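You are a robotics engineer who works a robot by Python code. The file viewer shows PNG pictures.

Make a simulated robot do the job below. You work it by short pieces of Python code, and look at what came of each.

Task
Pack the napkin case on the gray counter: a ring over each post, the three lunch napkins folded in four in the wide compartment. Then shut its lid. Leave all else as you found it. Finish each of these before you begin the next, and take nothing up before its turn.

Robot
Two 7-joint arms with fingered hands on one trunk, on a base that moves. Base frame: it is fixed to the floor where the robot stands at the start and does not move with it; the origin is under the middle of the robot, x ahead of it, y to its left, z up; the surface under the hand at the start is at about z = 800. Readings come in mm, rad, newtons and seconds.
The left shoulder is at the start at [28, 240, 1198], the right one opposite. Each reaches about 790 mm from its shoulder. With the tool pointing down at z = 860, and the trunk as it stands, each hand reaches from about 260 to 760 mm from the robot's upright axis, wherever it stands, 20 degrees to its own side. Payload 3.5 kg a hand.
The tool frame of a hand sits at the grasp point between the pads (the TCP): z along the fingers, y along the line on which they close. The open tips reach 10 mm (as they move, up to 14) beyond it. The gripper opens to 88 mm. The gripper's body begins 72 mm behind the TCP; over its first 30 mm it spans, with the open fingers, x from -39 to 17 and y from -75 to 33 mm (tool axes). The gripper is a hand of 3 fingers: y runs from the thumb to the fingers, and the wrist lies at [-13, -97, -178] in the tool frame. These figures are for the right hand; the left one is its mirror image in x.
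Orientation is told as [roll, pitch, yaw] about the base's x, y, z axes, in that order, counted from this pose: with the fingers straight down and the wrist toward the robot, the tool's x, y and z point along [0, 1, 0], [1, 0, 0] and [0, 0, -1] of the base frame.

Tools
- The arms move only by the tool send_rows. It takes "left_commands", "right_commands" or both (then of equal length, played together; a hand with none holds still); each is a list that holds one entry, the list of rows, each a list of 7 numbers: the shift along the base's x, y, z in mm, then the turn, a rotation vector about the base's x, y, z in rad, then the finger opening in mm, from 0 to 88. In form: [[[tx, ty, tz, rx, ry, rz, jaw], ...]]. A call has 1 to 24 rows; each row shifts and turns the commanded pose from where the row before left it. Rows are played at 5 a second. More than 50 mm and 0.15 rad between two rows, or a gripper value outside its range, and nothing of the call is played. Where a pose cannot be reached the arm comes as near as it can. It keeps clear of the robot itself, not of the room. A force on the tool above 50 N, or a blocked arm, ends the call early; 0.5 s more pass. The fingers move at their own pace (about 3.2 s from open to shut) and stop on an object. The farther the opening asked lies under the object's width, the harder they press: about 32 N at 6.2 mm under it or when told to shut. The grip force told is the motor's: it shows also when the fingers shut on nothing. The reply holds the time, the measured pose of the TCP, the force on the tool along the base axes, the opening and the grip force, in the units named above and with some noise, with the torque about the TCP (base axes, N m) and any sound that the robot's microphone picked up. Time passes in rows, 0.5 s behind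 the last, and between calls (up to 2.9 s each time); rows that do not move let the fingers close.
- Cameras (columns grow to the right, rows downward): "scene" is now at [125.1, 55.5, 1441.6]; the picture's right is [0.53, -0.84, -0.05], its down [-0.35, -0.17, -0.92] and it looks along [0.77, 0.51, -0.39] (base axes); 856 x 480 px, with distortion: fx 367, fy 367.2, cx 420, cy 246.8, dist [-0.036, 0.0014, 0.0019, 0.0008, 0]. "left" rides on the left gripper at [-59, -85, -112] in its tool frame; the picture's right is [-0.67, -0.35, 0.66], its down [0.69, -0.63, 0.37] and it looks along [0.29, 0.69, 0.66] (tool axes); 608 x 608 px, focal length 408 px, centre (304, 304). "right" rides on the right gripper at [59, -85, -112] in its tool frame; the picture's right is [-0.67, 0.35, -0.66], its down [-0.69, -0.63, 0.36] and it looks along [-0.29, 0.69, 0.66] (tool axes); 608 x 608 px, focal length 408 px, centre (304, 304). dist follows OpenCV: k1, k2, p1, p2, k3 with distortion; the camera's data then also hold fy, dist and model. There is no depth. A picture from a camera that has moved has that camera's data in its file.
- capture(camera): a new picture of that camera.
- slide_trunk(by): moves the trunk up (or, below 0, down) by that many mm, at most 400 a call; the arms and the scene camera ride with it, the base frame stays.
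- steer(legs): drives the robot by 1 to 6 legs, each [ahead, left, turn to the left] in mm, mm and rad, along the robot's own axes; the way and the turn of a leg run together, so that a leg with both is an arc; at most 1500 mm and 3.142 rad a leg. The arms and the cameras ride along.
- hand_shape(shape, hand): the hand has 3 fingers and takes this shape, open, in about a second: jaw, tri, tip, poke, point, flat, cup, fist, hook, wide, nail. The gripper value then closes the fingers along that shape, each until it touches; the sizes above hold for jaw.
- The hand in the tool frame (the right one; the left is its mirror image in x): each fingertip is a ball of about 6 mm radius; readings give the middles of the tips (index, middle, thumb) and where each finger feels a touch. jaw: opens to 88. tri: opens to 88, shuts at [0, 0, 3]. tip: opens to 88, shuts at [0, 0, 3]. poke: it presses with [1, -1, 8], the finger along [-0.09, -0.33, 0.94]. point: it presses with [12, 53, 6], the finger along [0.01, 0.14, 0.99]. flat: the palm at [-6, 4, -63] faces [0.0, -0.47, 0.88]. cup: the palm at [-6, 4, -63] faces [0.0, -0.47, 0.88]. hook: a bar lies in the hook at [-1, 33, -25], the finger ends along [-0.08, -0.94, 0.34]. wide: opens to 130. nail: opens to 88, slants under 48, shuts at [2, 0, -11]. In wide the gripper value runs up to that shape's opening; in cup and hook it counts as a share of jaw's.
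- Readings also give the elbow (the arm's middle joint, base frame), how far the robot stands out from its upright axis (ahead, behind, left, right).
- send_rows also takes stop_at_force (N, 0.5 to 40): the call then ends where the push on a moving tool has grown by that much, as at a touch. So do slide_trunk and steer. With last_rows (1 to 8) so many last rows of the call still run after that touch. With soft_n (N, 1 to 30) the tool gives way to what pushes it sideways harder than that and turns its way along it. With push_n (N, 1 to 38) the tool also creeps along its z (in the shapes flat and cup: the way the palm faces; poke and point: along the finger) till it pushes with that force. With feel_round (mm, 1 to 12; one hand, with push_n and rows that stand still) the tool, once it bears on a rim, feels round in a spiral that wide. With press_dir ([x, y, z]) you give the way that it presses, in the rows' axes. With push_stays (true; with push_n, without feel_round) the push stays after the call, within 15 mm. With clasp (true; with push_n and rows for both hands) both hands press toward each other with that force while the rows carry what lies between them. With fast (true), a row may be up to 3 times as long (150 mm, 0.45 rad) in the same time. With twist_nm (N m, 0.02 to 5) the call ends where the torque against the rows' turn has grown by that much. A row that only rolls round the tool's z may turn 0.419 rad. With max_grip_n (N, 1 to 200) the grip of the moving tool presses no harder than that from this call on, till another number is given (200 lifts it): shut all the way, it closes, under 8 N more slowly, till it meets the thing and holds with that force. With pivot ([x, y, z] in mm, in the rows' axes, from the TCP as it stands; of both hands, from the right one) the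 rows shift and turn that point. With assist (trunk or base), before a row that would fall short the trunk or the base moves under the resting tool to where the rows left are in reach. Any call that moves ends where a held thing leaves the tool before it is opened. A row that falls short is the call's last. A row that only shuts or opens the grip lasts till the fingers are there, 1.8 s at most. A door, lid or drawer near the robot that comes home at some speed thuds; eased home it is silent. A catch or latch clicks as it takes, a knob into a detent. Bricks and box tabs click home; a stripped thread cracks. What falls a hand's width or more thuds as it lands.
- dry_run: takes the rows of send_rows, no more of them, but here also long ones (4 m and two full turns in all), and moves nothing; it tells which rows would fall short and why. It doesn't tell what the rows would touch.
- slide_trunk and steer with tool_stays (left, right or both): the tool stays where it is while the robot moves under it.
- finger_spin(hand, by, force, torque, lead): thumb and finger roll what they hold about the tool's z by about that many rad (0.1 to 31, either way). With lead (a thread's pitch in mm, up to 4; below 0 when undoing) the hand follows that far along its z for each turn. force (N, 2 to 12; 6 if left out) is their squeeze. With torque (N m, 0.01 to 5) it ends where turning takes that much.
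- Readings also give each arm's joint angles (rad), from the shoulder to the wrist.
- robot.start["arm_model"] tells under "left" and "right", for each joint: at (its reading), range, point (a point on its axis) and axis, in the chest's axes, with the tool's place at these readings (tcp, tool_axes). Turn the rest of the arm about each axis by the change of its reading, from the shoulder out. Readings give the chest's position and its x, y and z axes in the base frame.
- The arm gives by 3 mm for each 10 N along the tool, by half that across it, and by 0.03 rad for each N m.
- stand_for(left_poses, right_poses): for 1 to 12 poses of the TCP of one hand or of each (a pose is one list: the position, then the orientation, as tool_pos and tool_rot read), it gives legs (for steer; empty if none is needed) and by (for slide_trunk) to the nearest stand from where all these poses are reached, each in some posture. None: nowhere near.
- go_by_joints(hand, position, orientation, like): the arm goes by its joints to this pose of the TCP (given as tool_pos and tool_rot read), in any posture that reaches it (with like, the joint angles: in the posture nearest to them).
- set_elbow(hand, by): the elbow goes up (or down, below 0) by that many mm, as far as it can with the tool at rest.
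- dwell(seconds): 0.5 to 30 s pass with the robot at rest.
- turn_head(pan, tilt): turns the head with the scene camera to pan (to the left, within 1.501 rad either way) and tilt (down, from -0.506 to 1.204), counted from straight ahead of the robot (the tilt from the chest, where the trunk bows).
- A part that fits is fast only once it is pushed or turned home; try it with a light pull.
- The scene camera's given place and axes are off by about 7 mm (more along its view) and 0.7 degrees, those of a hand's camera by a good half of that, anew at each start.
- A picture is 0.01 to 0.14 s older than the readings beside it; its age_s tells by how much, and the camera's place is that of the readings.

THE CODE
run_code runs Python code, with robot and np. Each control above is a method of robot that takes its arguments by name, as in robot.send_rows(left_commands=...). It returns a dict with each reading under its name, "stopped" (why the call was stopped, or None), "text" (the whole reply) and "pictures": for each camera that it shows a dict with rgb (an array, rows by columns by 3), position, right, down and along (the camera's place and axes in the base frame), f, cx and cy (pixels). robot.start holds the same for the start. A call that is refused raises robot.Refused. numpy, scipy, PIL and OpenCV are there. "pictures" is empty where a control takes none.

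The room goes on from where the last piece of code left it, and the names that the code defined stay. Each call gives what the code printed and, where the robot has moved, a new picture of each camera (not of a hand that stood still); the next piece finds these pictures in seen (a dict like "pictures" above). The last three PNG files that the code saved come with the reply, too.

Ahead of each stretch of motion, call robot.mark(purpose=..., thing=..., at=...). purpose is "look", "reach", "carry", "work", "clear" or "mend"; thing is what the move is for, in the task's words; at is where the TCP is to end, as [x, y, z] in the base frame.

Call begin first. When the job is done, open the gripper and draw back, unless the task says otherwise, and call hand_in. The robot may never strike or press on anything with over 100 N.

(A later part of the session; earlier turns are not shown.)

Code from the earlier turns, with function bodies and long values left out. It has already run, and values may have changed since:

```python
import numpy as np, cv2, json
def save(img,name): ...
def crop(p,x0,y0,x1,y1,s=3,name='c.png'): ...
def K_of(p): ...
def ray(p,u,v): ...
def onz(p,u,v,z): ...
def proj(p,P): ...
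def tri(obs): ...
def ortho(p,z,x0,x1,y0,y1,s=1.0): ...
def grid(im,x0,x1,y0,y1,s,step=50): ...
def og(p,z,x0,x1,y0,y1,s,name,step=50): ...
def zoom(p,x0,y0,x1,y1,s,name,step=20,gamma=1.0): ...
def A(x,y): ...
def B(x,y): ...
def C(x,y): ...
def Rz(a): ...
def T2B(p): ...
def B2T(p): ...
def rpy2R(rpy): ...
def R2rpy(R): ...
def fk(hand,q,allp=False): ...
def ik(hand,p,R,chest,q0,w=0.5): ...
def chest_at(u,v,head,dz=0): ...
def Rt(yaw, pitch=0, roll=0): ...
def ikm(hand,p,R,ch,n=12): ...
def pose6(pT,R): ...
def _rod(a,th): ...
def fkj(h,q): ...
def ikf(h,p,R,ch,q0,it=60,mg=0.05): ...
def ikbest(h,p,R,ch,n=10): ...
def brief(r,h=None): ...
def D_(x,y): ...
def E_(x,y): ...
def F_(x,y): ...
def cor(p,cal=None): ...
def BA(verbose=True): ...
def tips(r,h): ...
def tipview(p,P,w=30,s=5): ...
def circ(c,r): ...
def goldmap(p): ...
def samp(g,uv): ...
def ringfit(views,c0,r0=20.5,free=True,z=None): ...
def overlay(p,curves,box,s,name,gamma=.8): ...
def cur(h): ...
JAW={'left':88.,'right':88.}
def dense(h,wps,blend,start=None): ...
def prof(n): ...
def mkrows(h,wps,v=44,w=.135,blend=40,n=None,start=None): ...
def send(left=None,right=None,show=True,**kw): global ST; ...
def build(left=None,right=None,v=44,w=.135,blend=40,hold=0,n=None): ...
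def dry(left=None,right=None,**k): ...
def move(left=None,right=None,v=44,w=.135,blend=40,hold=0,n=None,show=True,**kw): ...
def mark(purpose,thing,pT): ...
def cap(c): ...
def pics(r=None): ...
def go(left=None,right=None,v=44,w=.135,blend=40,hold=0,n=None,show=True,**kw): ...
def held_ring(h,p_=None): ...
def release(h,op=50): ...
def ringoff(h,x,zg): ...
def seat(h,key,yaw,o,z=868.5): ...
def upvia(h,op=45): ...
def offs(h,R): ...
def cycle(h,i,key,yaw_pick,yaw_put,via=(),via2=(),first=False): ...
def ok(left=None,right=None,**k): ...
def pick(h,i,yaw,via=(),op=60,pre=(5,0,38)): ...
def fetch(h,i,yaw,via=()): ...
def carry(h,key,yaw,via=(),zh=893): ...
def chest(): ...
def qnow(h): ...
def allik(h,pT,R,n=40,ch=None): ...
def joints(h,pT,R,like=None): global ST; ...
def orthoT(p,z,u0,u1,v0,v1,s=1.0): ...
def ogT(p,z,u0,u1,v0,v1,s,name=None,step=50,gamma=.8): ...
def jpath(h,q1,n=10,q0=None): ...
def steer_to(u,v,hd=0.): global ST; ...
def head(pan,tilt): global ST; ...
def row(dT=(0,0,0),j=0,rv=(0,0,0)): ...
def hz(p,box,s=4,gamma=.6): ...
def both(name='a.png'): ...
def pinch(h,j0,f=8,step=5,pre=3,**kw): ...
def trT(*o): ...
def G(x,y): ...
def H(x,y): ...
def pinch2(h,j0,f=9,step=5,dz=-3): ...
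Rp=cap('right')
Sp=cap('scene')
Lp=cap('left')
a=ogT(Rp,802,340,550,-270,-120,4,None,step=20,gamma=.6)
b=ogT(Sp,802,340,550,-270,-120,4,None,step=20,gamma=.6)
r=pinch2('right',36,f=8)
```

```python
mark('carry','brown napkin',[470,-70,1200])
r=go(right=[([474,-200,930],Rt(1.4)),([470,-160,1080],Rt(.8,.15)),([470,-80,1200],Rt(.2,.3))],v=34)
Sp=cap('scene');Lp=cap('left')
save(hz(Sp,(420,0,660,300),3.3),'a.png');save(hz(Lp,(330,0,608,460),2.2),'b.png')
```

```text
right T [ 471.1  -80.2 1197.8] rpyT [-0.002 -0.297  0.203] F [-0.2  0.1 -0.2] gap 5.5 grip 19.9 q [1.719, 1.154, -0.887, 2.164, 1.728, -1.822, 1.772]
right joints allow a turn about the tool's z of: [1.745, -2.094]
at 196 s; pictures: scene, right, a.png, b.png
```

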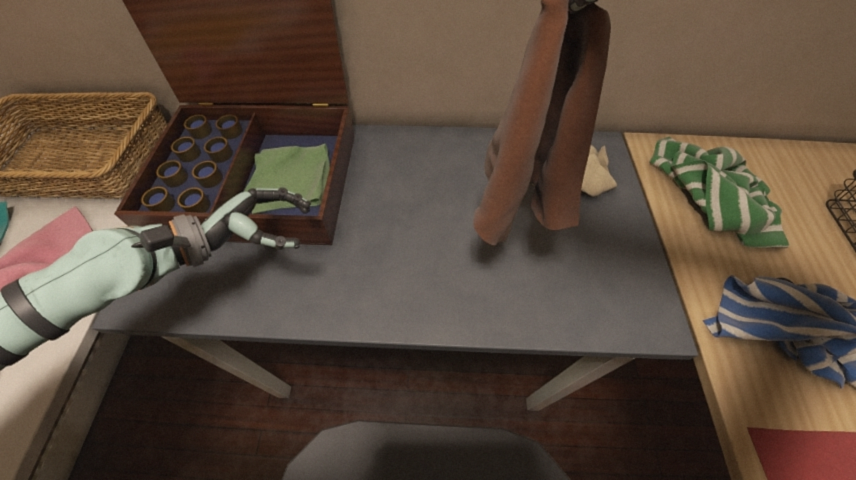

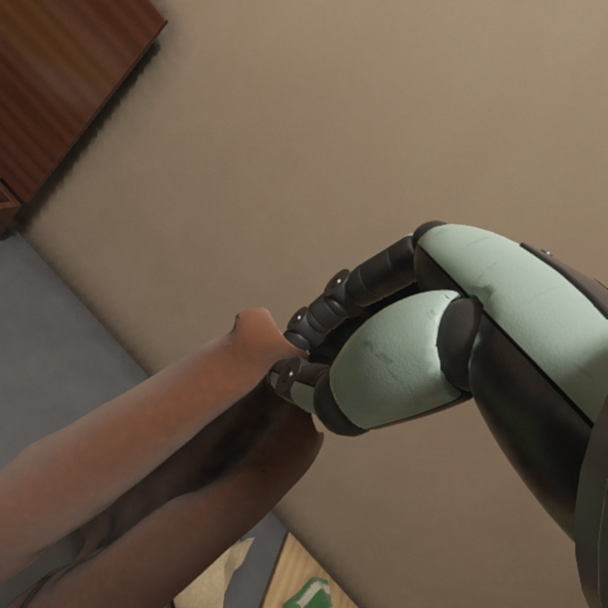

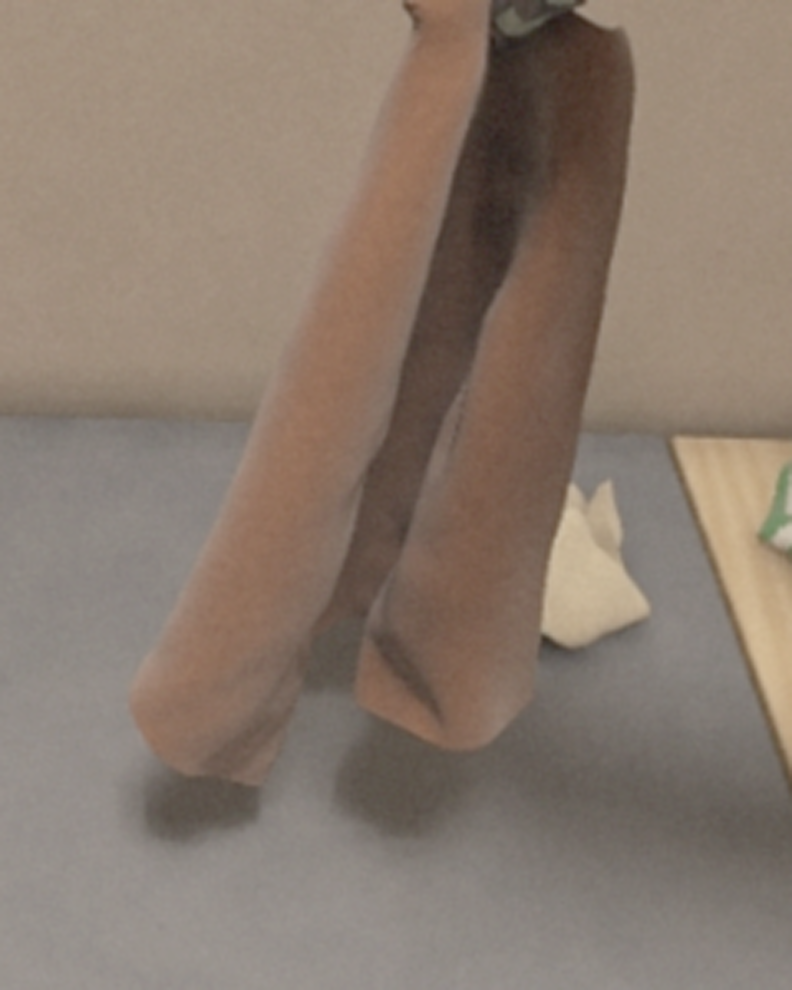

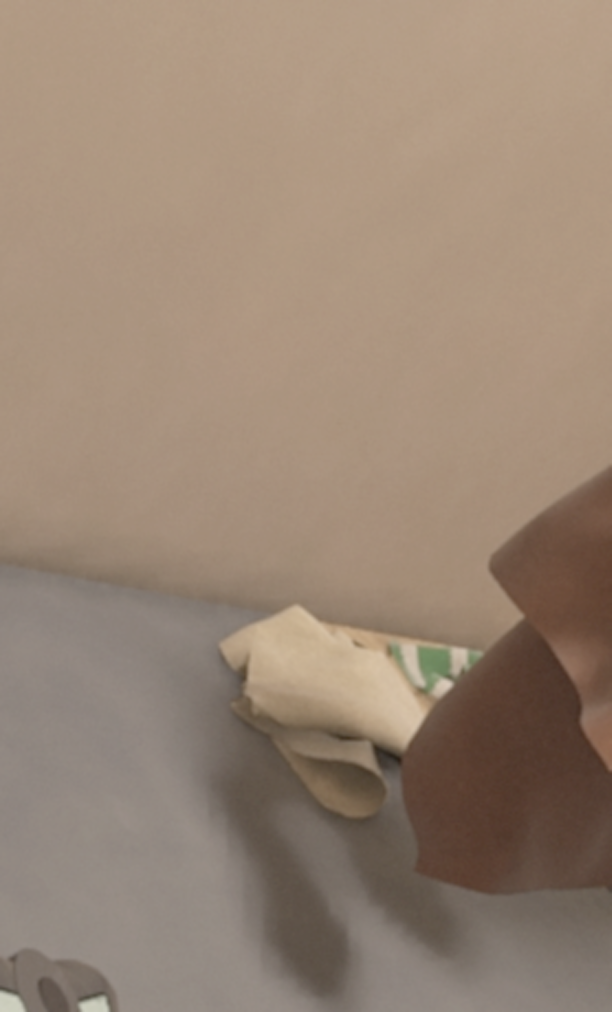

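```python
mark('reach','brown napkin',[420,80,930])
w=[([400,95,930],Rt(-.4,0,-1.45),44)]
print(ok(w))
r=go(w)
Sp=cap('scene');Lp=cap('left')
save(hz(Sp,(460,100,610,260),6,.55),'a.png');save(hz(Lp,(280,0,608,520),2,.55),'b.png')
```

```text
OK
left T [399.6  94.6 930.5] rpyT [-1.449 -0.002 -0.403] F [2.4 2.6 2.8] gap 43.7 grip 0.0 q [0.382, 0.784, -0.527, 1.866, 2.325, -0.756, 0.347]
left joints allow a turn about the tool's z of: [1.222, -2.269]
at 197 s; pictures: scene, left, a.png, b.png
```

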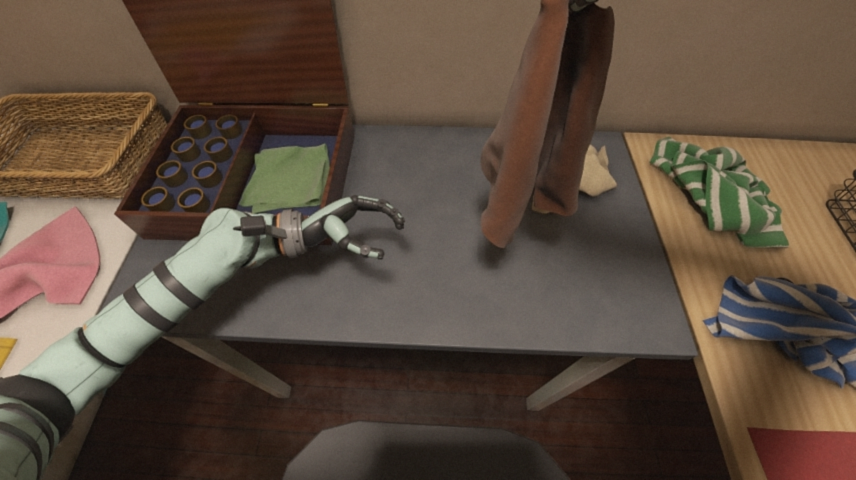

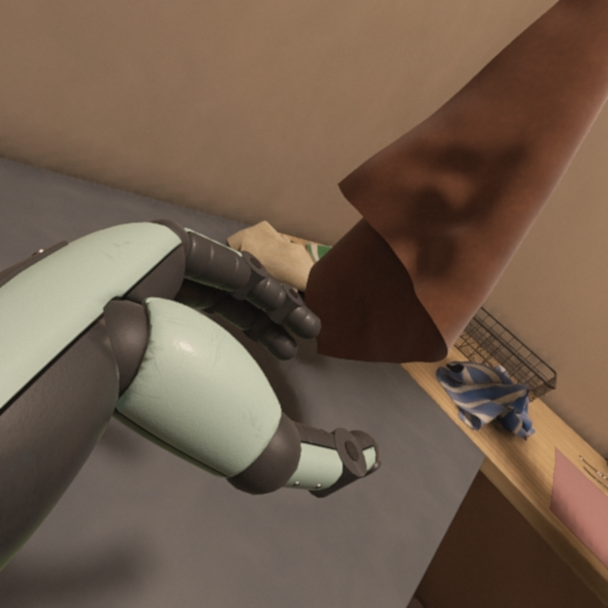

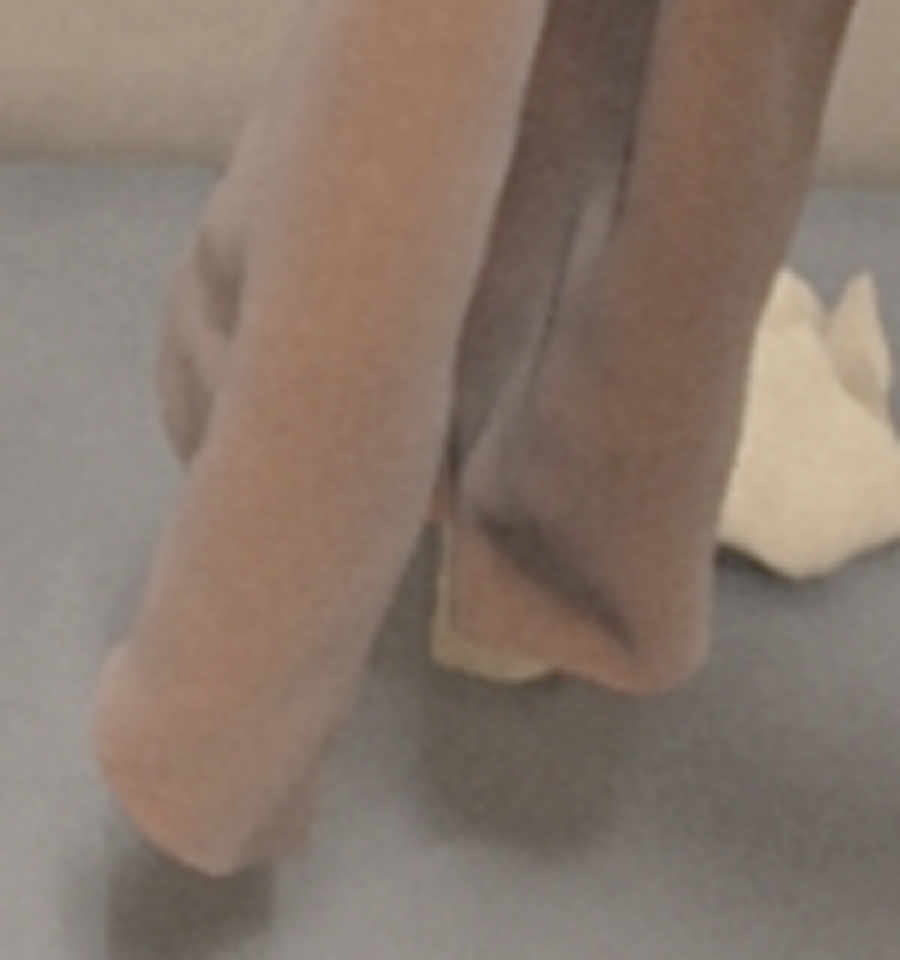

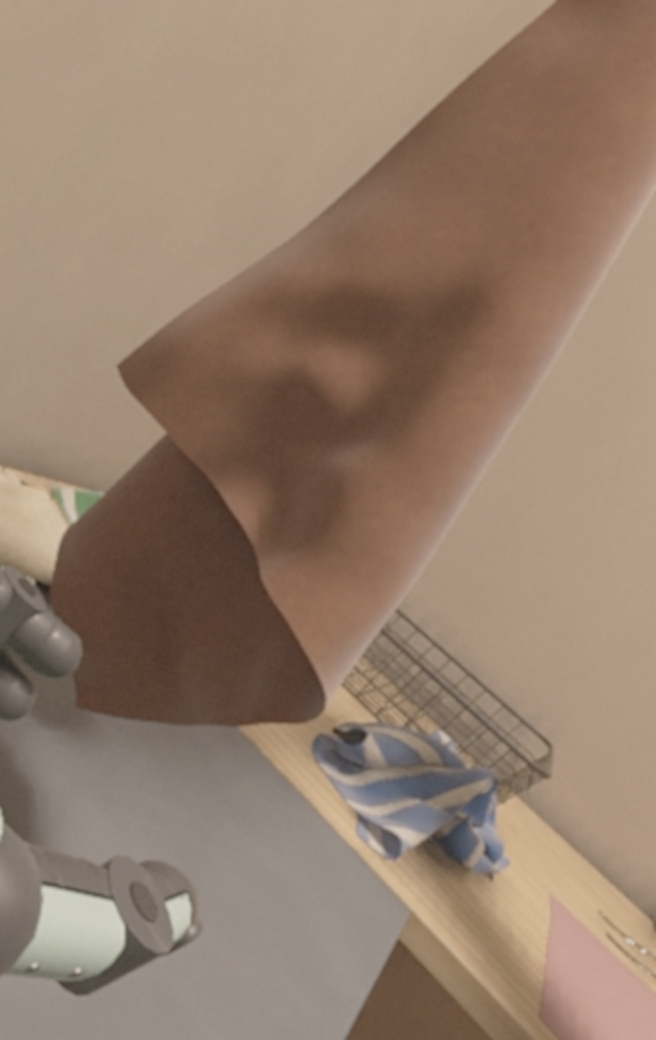

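```python
mark('carry','brown napkin',[470,-90,1200])
w=[([465,-90,1200],Rt(1.35,.3))]
print(ok(right=w))
r=go(right=w,w=.12,hold=5)
S_a=cap('scene');L_a=cap('left')
save(hz(S_a,(430,90,630,290),5,.55),'a.png');save(hz(L_a,(280,0,608,520),2,.55),'b.png')
```

```text
OK
right T [ 465.1  -89.4 1199.9] rpyT [ 0.004 -0.302  1.347] F [ 1.1  1.4 -1. ] gap 2.6 grip 19.9 q [1.333, 1.051, -0.443, 1.74, 2.424, -1.587, 0.159]
right joints allow a turn about the tool's z of: [2.793, -0.524]
at 201 s; pictures: scene, right, a.png, b.png
```

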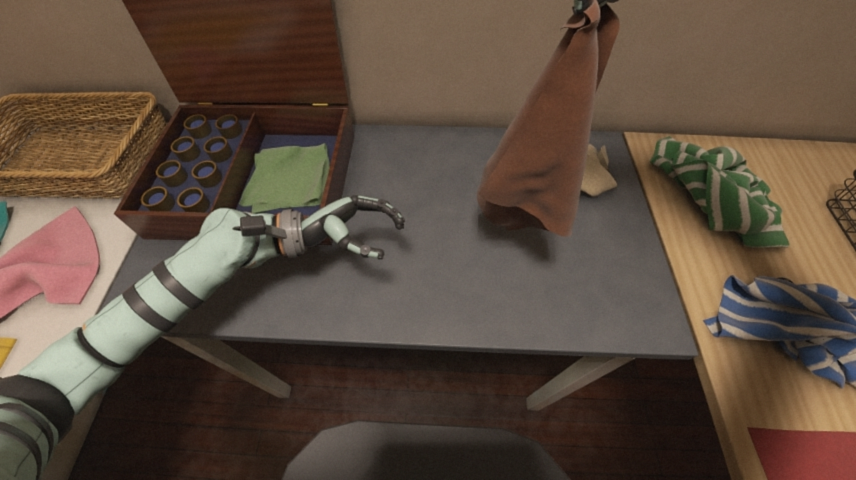

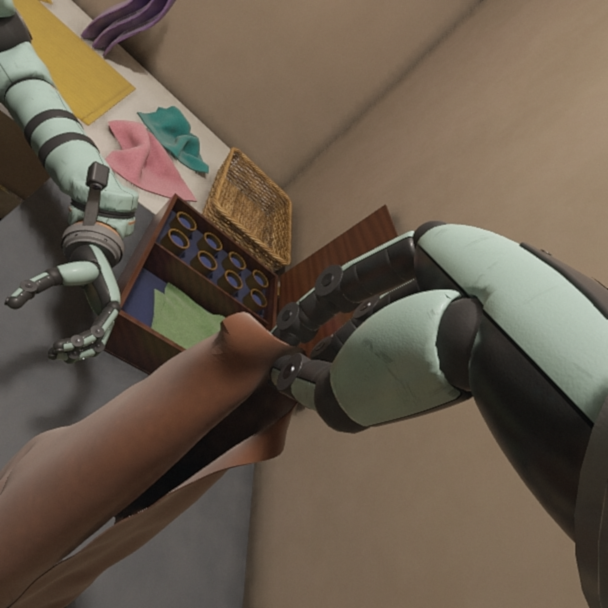

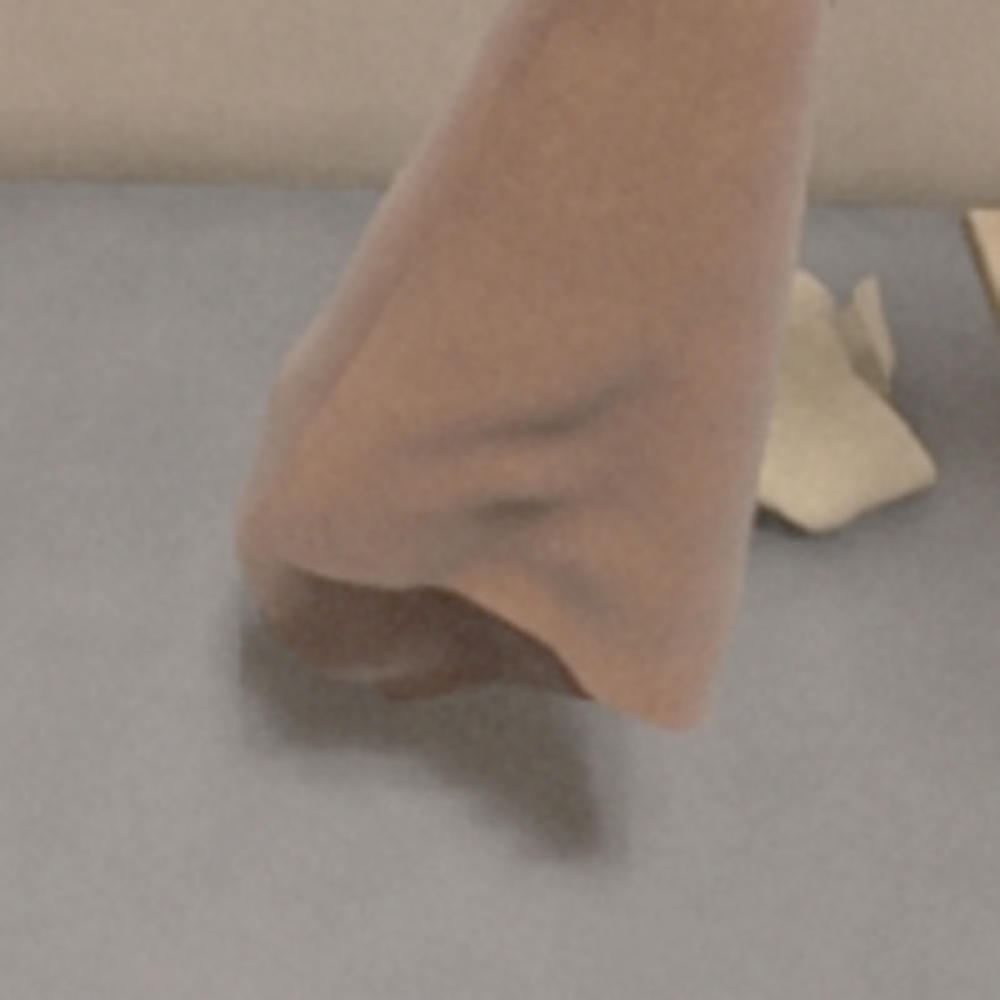

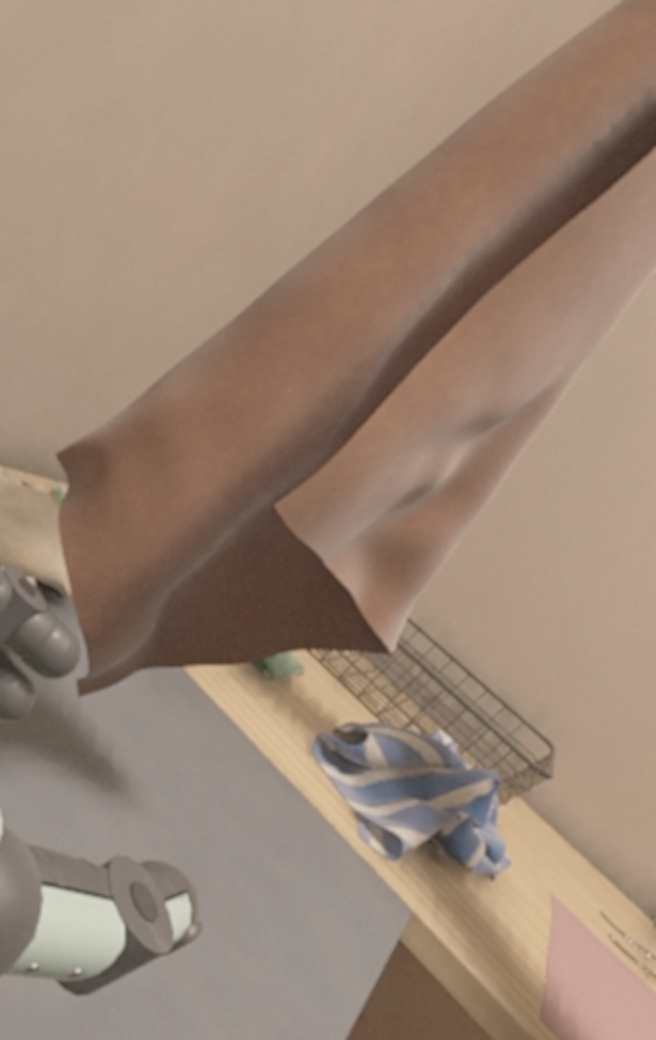

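```python
S_b=cap('scene');L_b=cap('left')
zoom(S_b,455,140,595,250,7,'a.png',step=10,gamma=.55);zoom(L_b,290,170,500,360,5,'b.png',step=10,gamma=.55)
print(trT((L_a,416.7,252.2),(S_a,477,198)))
print(np.abs(L_a['rgb'].astype(int)-L_b['rgb'])[150:350,300:500].mean())
```

```text
(array([437.8, -21.1, 973.3]), [4.6, 2.1])
8.472458333333334
at 203 s; pictures: a.png, b.png
```

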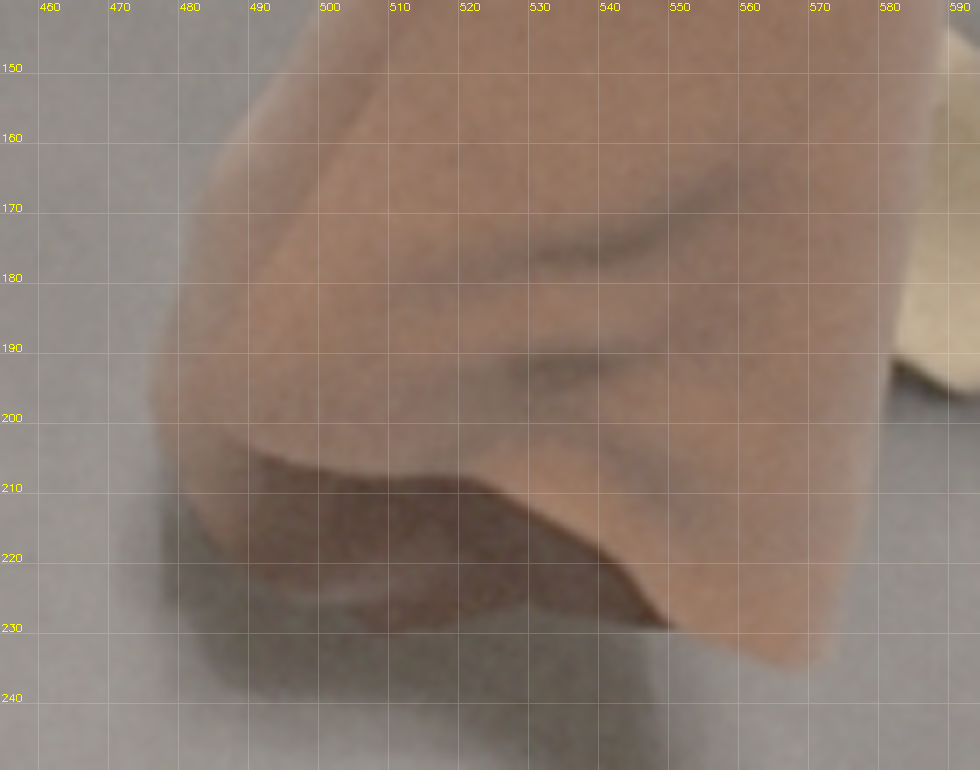

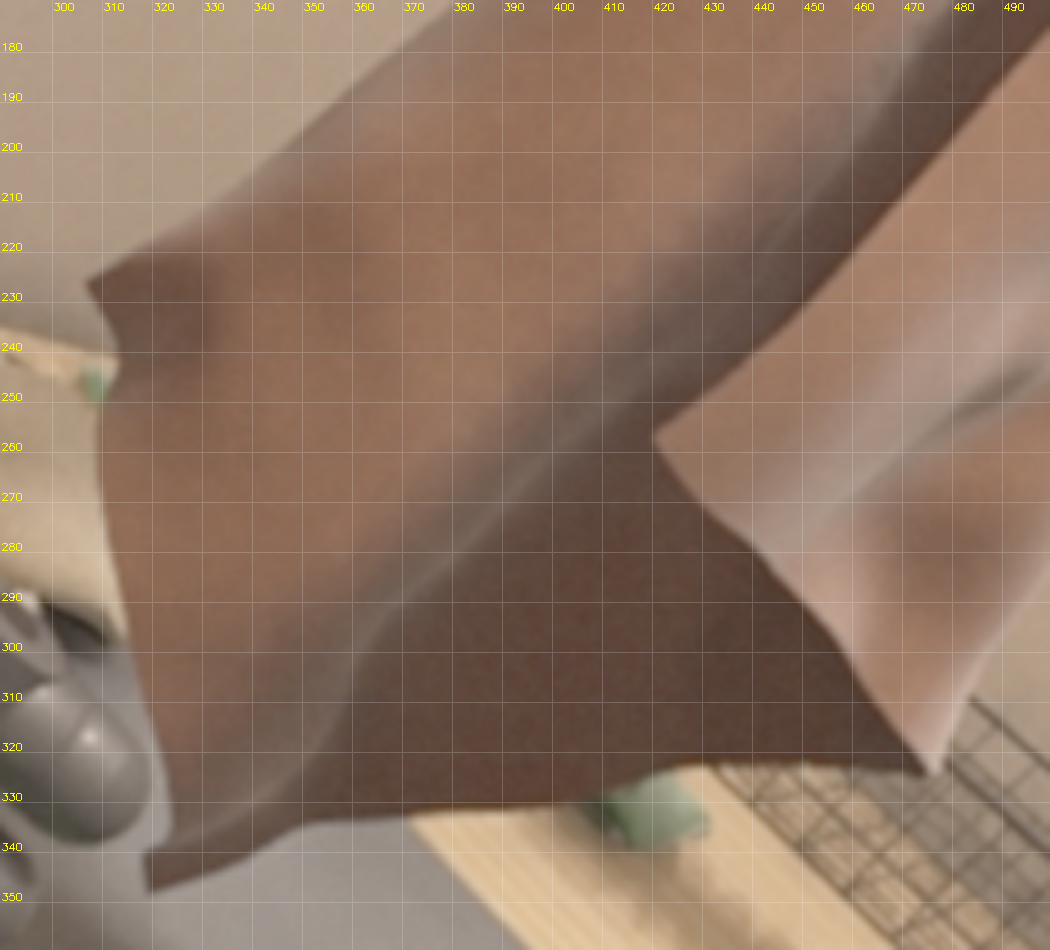

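```python
def epi(p1,uv,p2,ds):
    o,Dr=ray(cor(p1),*uv);P=np.array([o+Dr*d for d in ds]);return [(B2T(x).round(0),u.round(1)) for x,u in zip(P,proj(cor(p2),P))]
for x in epi(L_b,(419.7,256.5),S_b,np.arange(250,300,8)): print(x)
print(trT((L_b,419.7,256.5),(S_b,481.5,199)))
print(trT((L_b,476,324),(S_b,569,235)))
print('C',trT((L_b,319,347.5),(S_b,509,230)))
print('D',epi(L_b,(306.5,226),S_b,np.arange(320,420,20)))
print('edge up',epi(L_b,(460,219),S_b,np.arange(250,330,12)))
```

```text
(array([435., -16., 975.]), array([473. , 196.5]))
(array([438., -24., 974.]), array([478.7, 195.8]))
(array([440., -31., 973.]), array([484.4, 195. ]))
(array([442., -39., 972.]), array([490. , 194.3]))
(array([445., -46., 971.]), array([495.6, 193.5]))
(array([447., -54., 970.]), array([501.2, 192.8]))
(array([449., -62., 970.]), array([506.7, 192. ]))
(array([436.8, -27.1, 972.2]), [3.8, 1.8])
(array([ 398.6, -142.4,  949.7]), [0.7, 0.4])
C (array([470.9, -89.7, 850.5]), [0.3, 0.1])
D [(array([527., -43., 932.]), array([486.2, 168.1])), (array([538., -60., 928.]), array([496.2, 165.5])), (array([548., -77., 924.]), array([505.9, 163. ])), (array([559., -93., 919.]), array([515.3, 160.6])), (array([ 569., -110.,  915.]), array([524.3, 158.3]))]
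edge up [(array([ 433.,  -18., 1004.]), array([477.6, 182.6])), (array([ 436.,  -30., 1005.]), array([486.9, 180.8])), (array([ 440.,  -41., 1005.]), array([496.1, 178.9])), (array([ 443.,  -53., 1005.]), array([505.2, 177.1])), (array([ 447.,  -64., 1005.]), array([514.3, 175.3])), (array([ 450.,  -76., 1005.]), array([523.4, 173.6])), (array([ 454.,  -87., 1005.]), array([532.3, 171.8]))]
at 203 s; pictures: none, as the robot has not moved
```

```python
RB=Rt(-.33,0,-1.5);gB=np.array([431.,-46,987])
zt=B2T(RB[:,2])
w=[(gB-zt*70,RB,36),(gB,RB,36)]
print(ok(w))
mark('reach','brown napkin',gB)
r=go(w,v=26,blend=30)
save(np.hstack([hz(cap('left'),(250,250,450,480),3.5,.55),hz(cap('scene'),(430,130,560,245),7,.55)]),'a.png')
```

```text
OK
left T [431.6 -46.4 987. ] rpyT [-1.504  0.002 -0.328] F [3.1 0.2 1.4] gap 36.6 grip 0.0 q [0.883, 0.707, -1.026, 1.857, 1.717, -0.115, 0.866]
left joints allow a turn about the tool's z of: [1.92, 0.0]
at 205 s; pictures: scene, left, a.png
```

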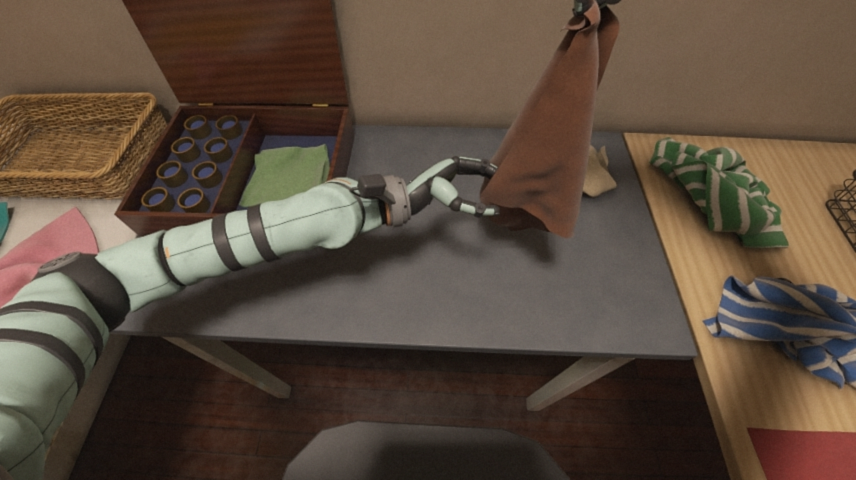

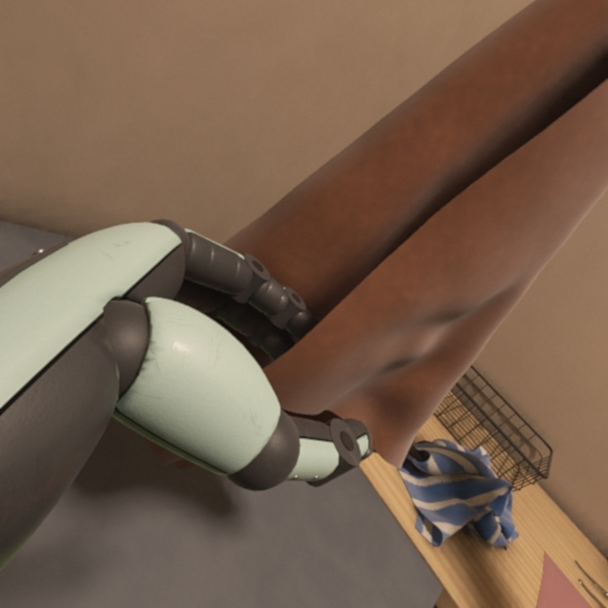

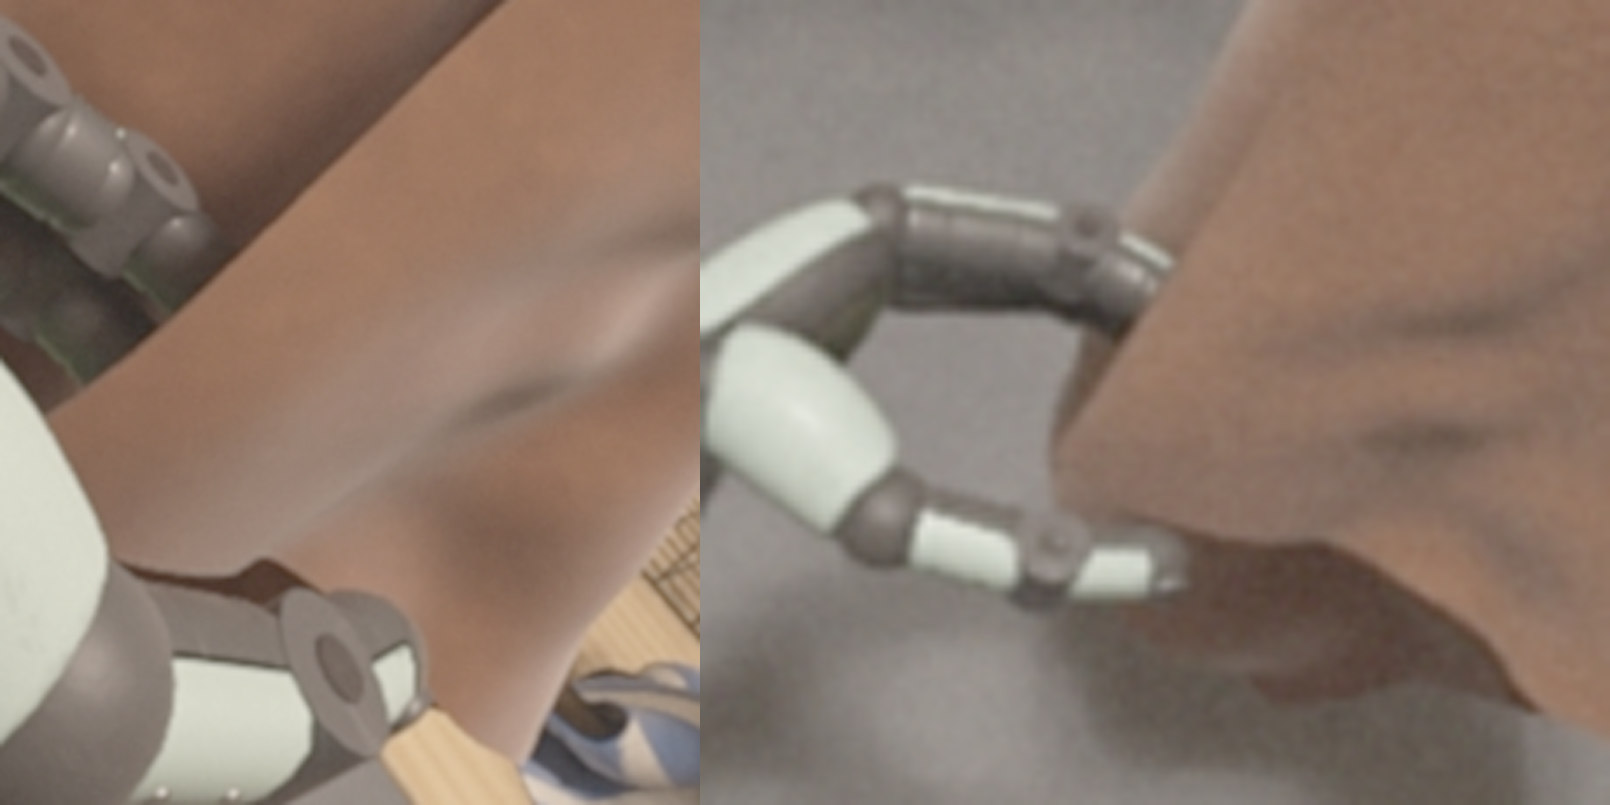

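```python
mark('work','brown napkin',[425,122,1110])
r=send(left=[row(j=j) for j in (25,15,5,0,0,0,0)],max_grip_n=20)
print(r['left_fingertips'])
Lw=[([428,50,1030],Rt(-.2,0,-.95)),([425,120,1110],Rt(0,0,-.25))]
Rw=[([445,-92,1165],Rt(.7,.15)),([425,-95,1110],Rt(0.05,0))]
print(ok(Lw,Rw))
r=go(Lw,Rw,v=30,w=.12,blend=80,hold=2)
print(r['left_fingertips'])
```

```text
left T [431.8 -46.  986.9] rpyT [-1.503  0.002 -0.328] F [3.  0.2 1.6] gap 0.0 grip 19.7 q [0.883, 0.709, -1.026, 1.857, 1.719, -0.115, 0.864]
left joints allow a turn about the tool's z of: [1.92, 0.0]
[[-3.2, 6.5, 2.8], [6.7, 1.4, 2.0], [-2.5, -4.7, 2.2]]
OK
left T [ 425.   120.6 1110.2] rpyT [-0.249  0.002 -0.002] F [-2.3  0.1  0.4] gap 0.0 grip 20.0 q [1.642, 1.161, -0.995, 2.272, 1.822, -1.731, 2.131]
right T [ 425.5  -94.2 1110.4] rpyT [-0.     0.002  0.052] F [-0.6  0.2  1.4] gap 2.6 grip 20.2 q [1.756, 1.176, -1.098, 2.255, 1.934, -1.89, 2.039]
left joints allow a turn about the tool's z of: [2.269, -1.396] | right joints allow a turn about the tool's z of: [1.571, -1.92]
[[-3.2, 6.5, 2.8], [6.9, -0.7, 1.3], [-2.5, -4.7, 2.2]]
at 212 s; pictures: scene, right, left
```

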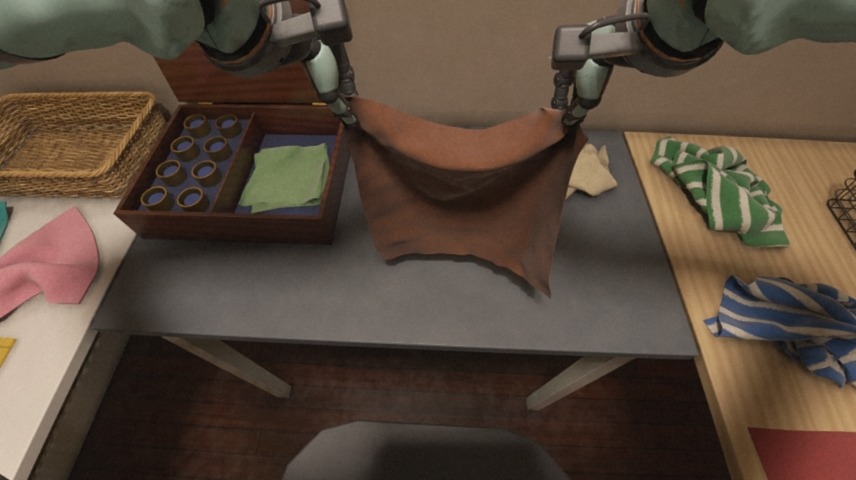

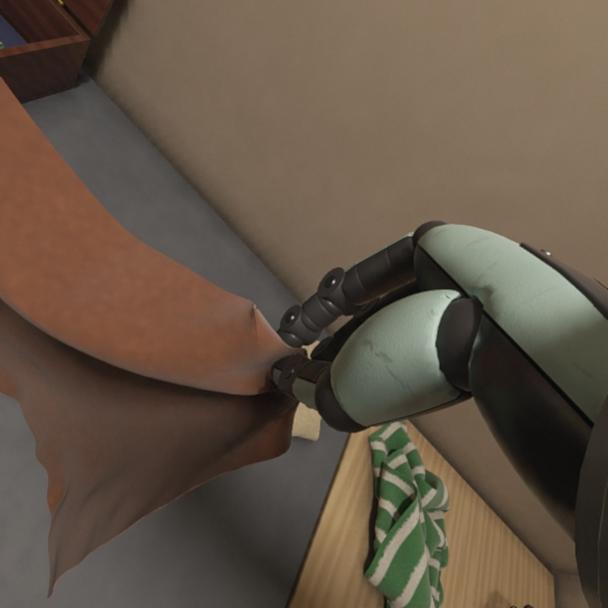

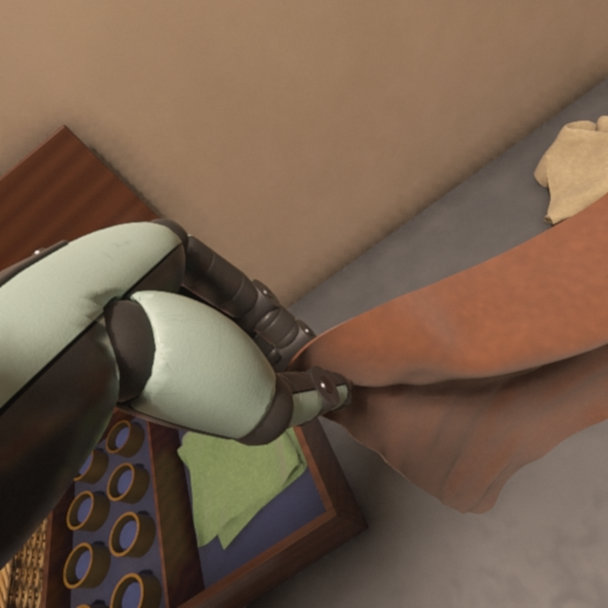

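```python
r=go([([400,147,1090],Rt(0,0,-.2))],[([400,-87,1090],Rt(0,0))],v=14,hold=3)
Sp=cap('scene');Lp=cap('left');Rp=cap('right')
save(hz(Sp,(300,90,620,340),3.5,.55),'a.png')
```

```text
left T [ 399.5  146.7 1089.7] rpyT [-0.202  0.005 -0.003] F [-1.2  1.1  0.9] gap 0.0 grip 19.8 q [1.604, 1.253, -1.002, 2.402, 1.815, -1.733, 2.154]
right T [ 398.9  -87.6 1090.1] rpyT [0.002 0.002 0.003] F [-0.3 -0.7  0.4] gap 2.6 grip 20.5 q [1.789, 1.159, -1.166, 2.361, 1.929, -1.922, 2.231]
left joints allow a turn about the tool's z of: [2.269, -1.571] | right joints allow a turn about the tool's z of: [1.396, -2.094]
at 217 s; pictures: scene, right, left, a.png
```

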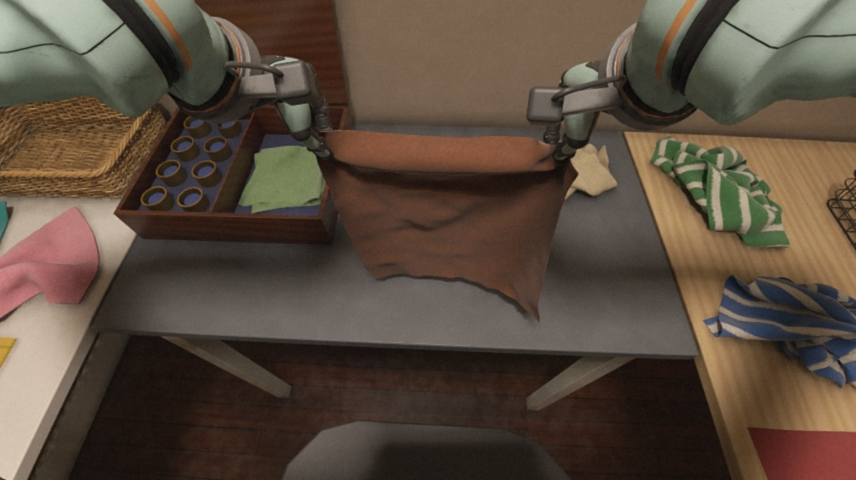

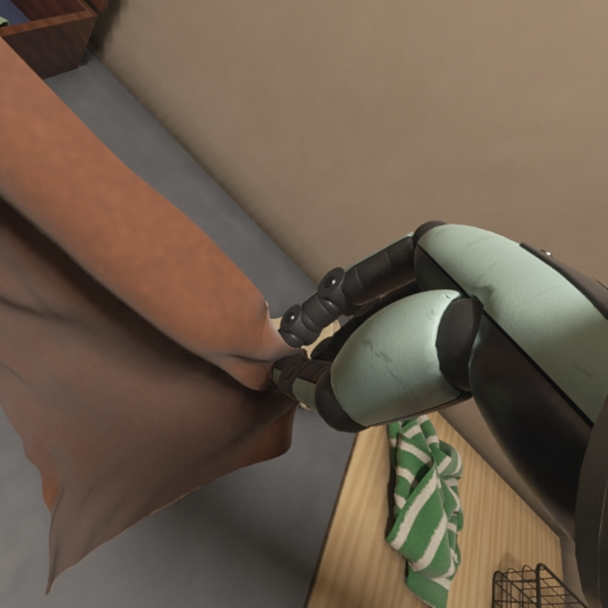

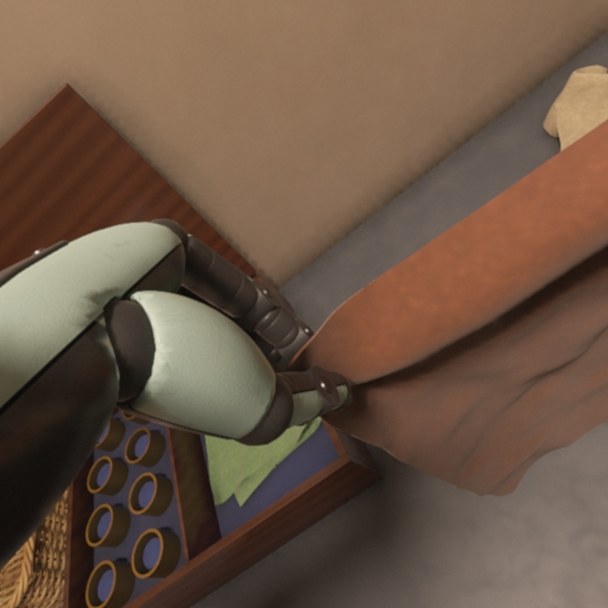

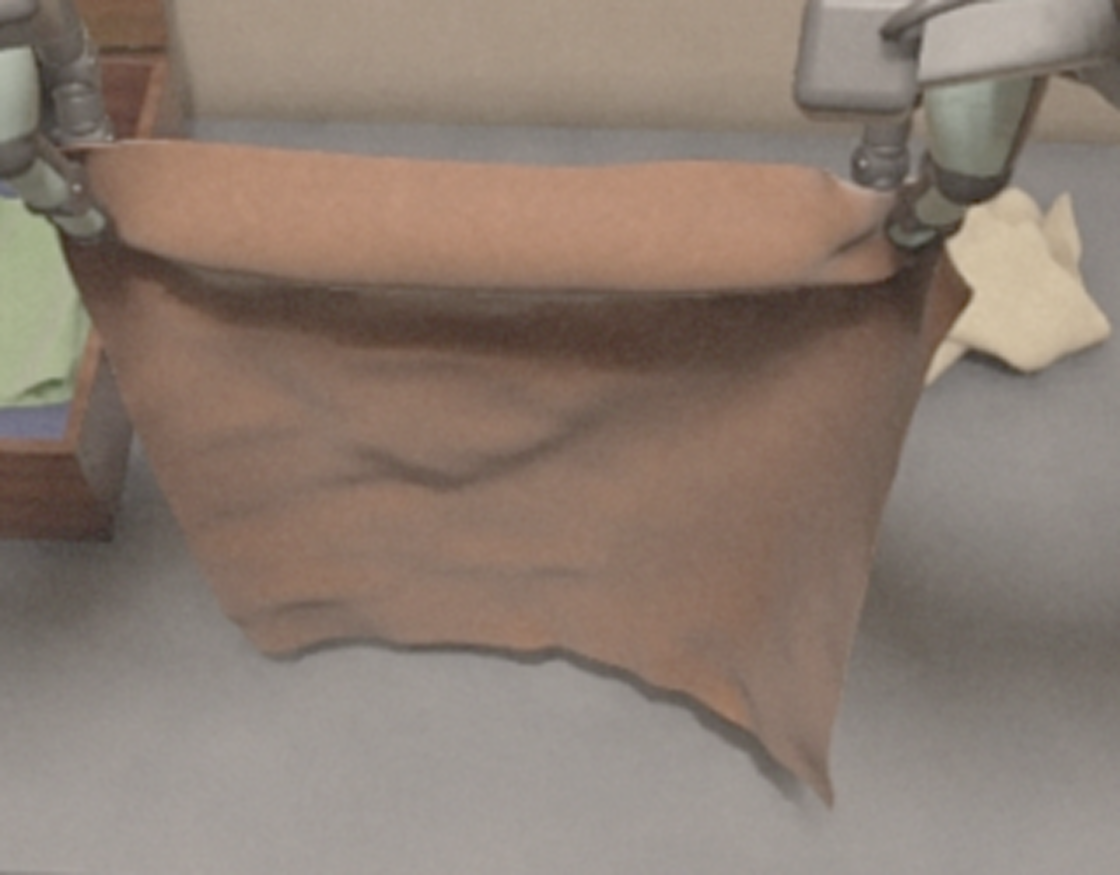

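```python
mark('carry','brown napkin',[640,146,890])
pth=[(425,1062),(520,975),(635,885)]
Lw=[([u,146,z],Rt(0,0,-.2)) for u,z in pth];Rw=[([u,-87,z],Rt(0)) for u,z in pth]
print(ok(Lw,Rw))
r=go(Lw,Rw,v=32)
ogT(cap('scene'),802,300,700,-200,240,2.3,'a.png',gamma=.6);
```

```text
OK
left T [634.6 146.4 885.2] rpyT [-0.201 -0.005  0.005] F [-1.8 -0.5 -1.2] gap 0.0 grip 20.1 q [1.237, 0.731, -1.087, 1.367, 1.173, -1.14, 1.372]
right T [634.8 -87.  884.9] rpyT [-0.007 -0.002 -0.004] F [0.6 0.3 1.7] gap 2.6 grip 19.8 q [1.332, 0.675, -1.194, 1.335, 1.168, -1.314, 1.442]
left joints allow a turn about the tool's z of: [1.396, -1.396] | right joints allow a turn about the tool's z of: [1.222, -1.396]
at 221 s; pictures: scene, right, left, a.png
```

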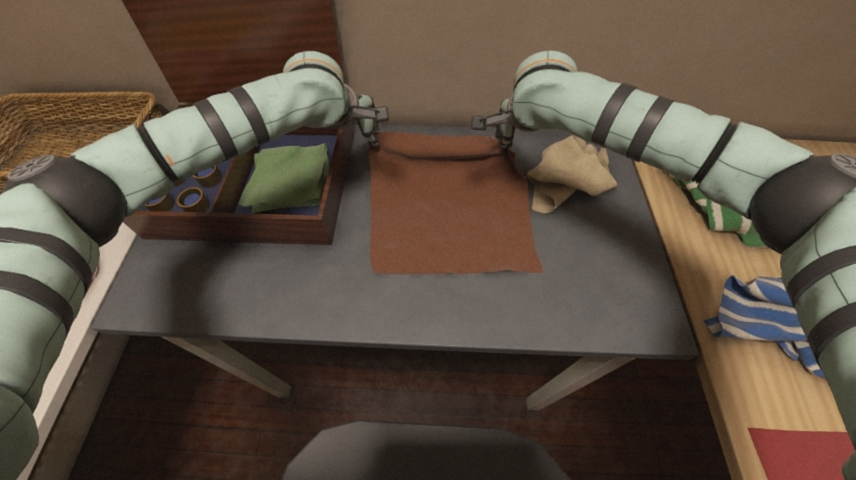

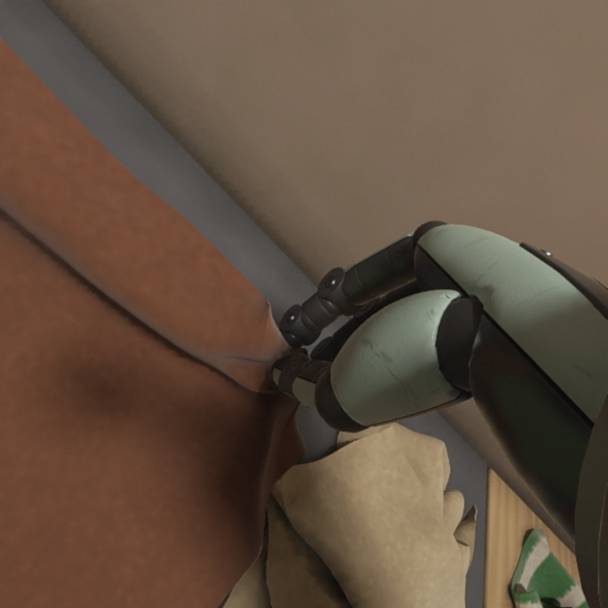

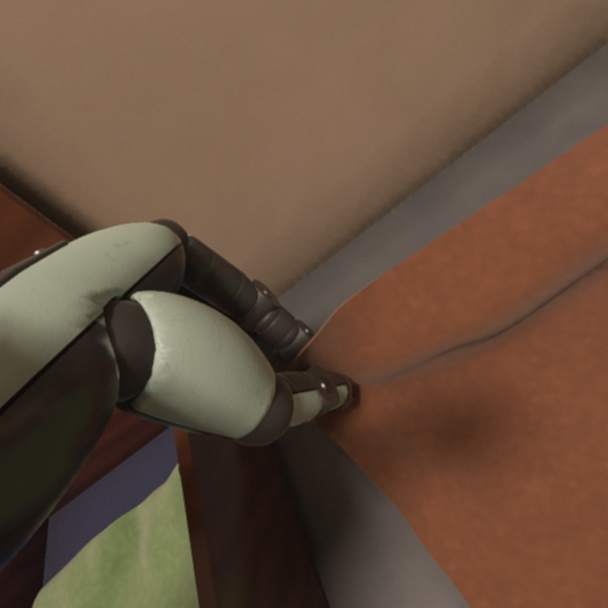

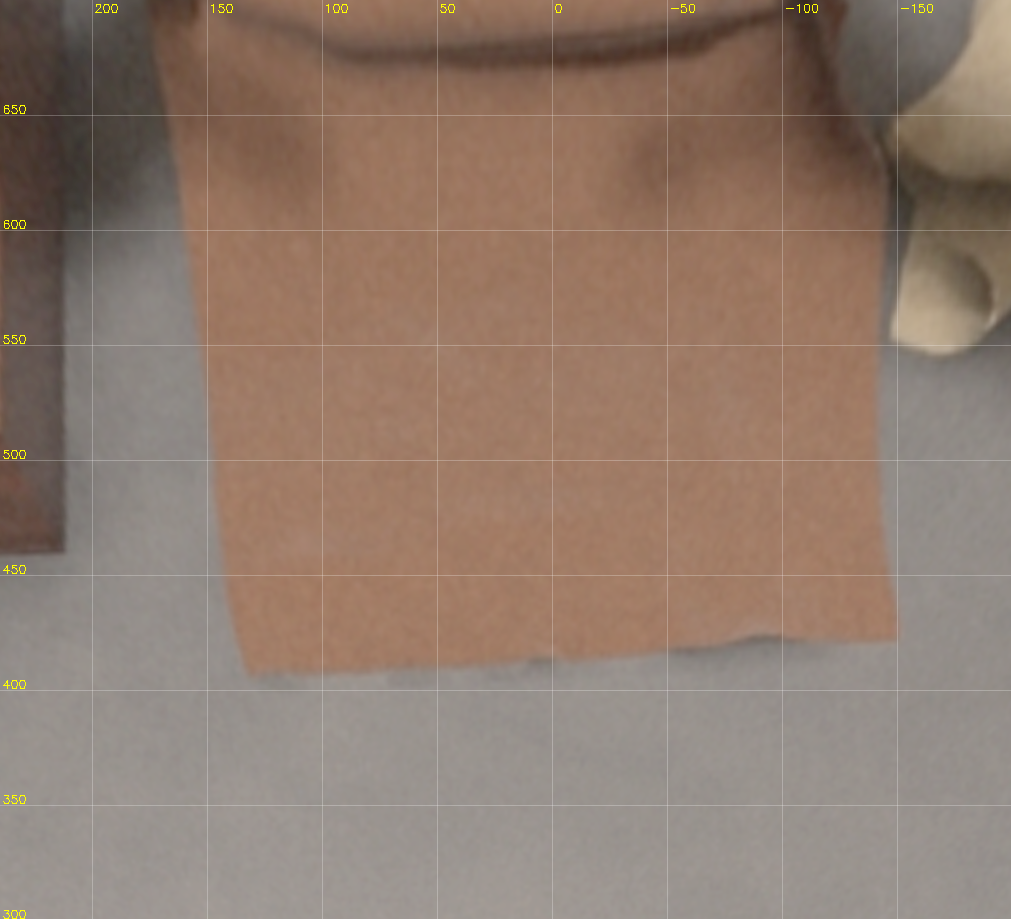

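```python
mark('work','brown napkin',[429,117,824])
Lw=[([560,134,908],Rt(.03,.2,-.15)),([495,125,880],Rt(.05,.45,-.1)),([432,117,826],Rt(.05,.6,-.1))]
Rw=[([572,-98,903],Rt(.03,.2)),([512,-107,878],Rt(.05,.45)),([454,-114,826],Rt(.05,.6))]
print(ok(Lw,Rw))
r=go(Lw,Rw,v=24,blend=40)
ogT(cap('scene'),804,330,640,-200,200,2.8,'a.png',gamma=.6);
```

```text
OK
left T [432.1 116.2 826.1] rpyT [-0.099 -0.599  0.049] F [-1.3 -0.3  1.4] gap 0.0 grip 20.1 q [0.733, 0.712, -1.363, 2.126, 0.016, -1.805, 2.274]
right T [ 454.8 -113.9  826.2] rpyT [ 0.009 -0.599  0.045] F [ 1.1 -0.1  0.8] gap 2.2 grip 20.2 q [0.764, 0.909, -1.365, 2.143, -0.021, -1.607, 2.21]
left joints allow a turn about the tool's z of: [3.665, -1.396] | right joints allow a turn about the tool's z of: [1.745, -5.411]
at 224 s; pictures: scene, right, left, a.png
```

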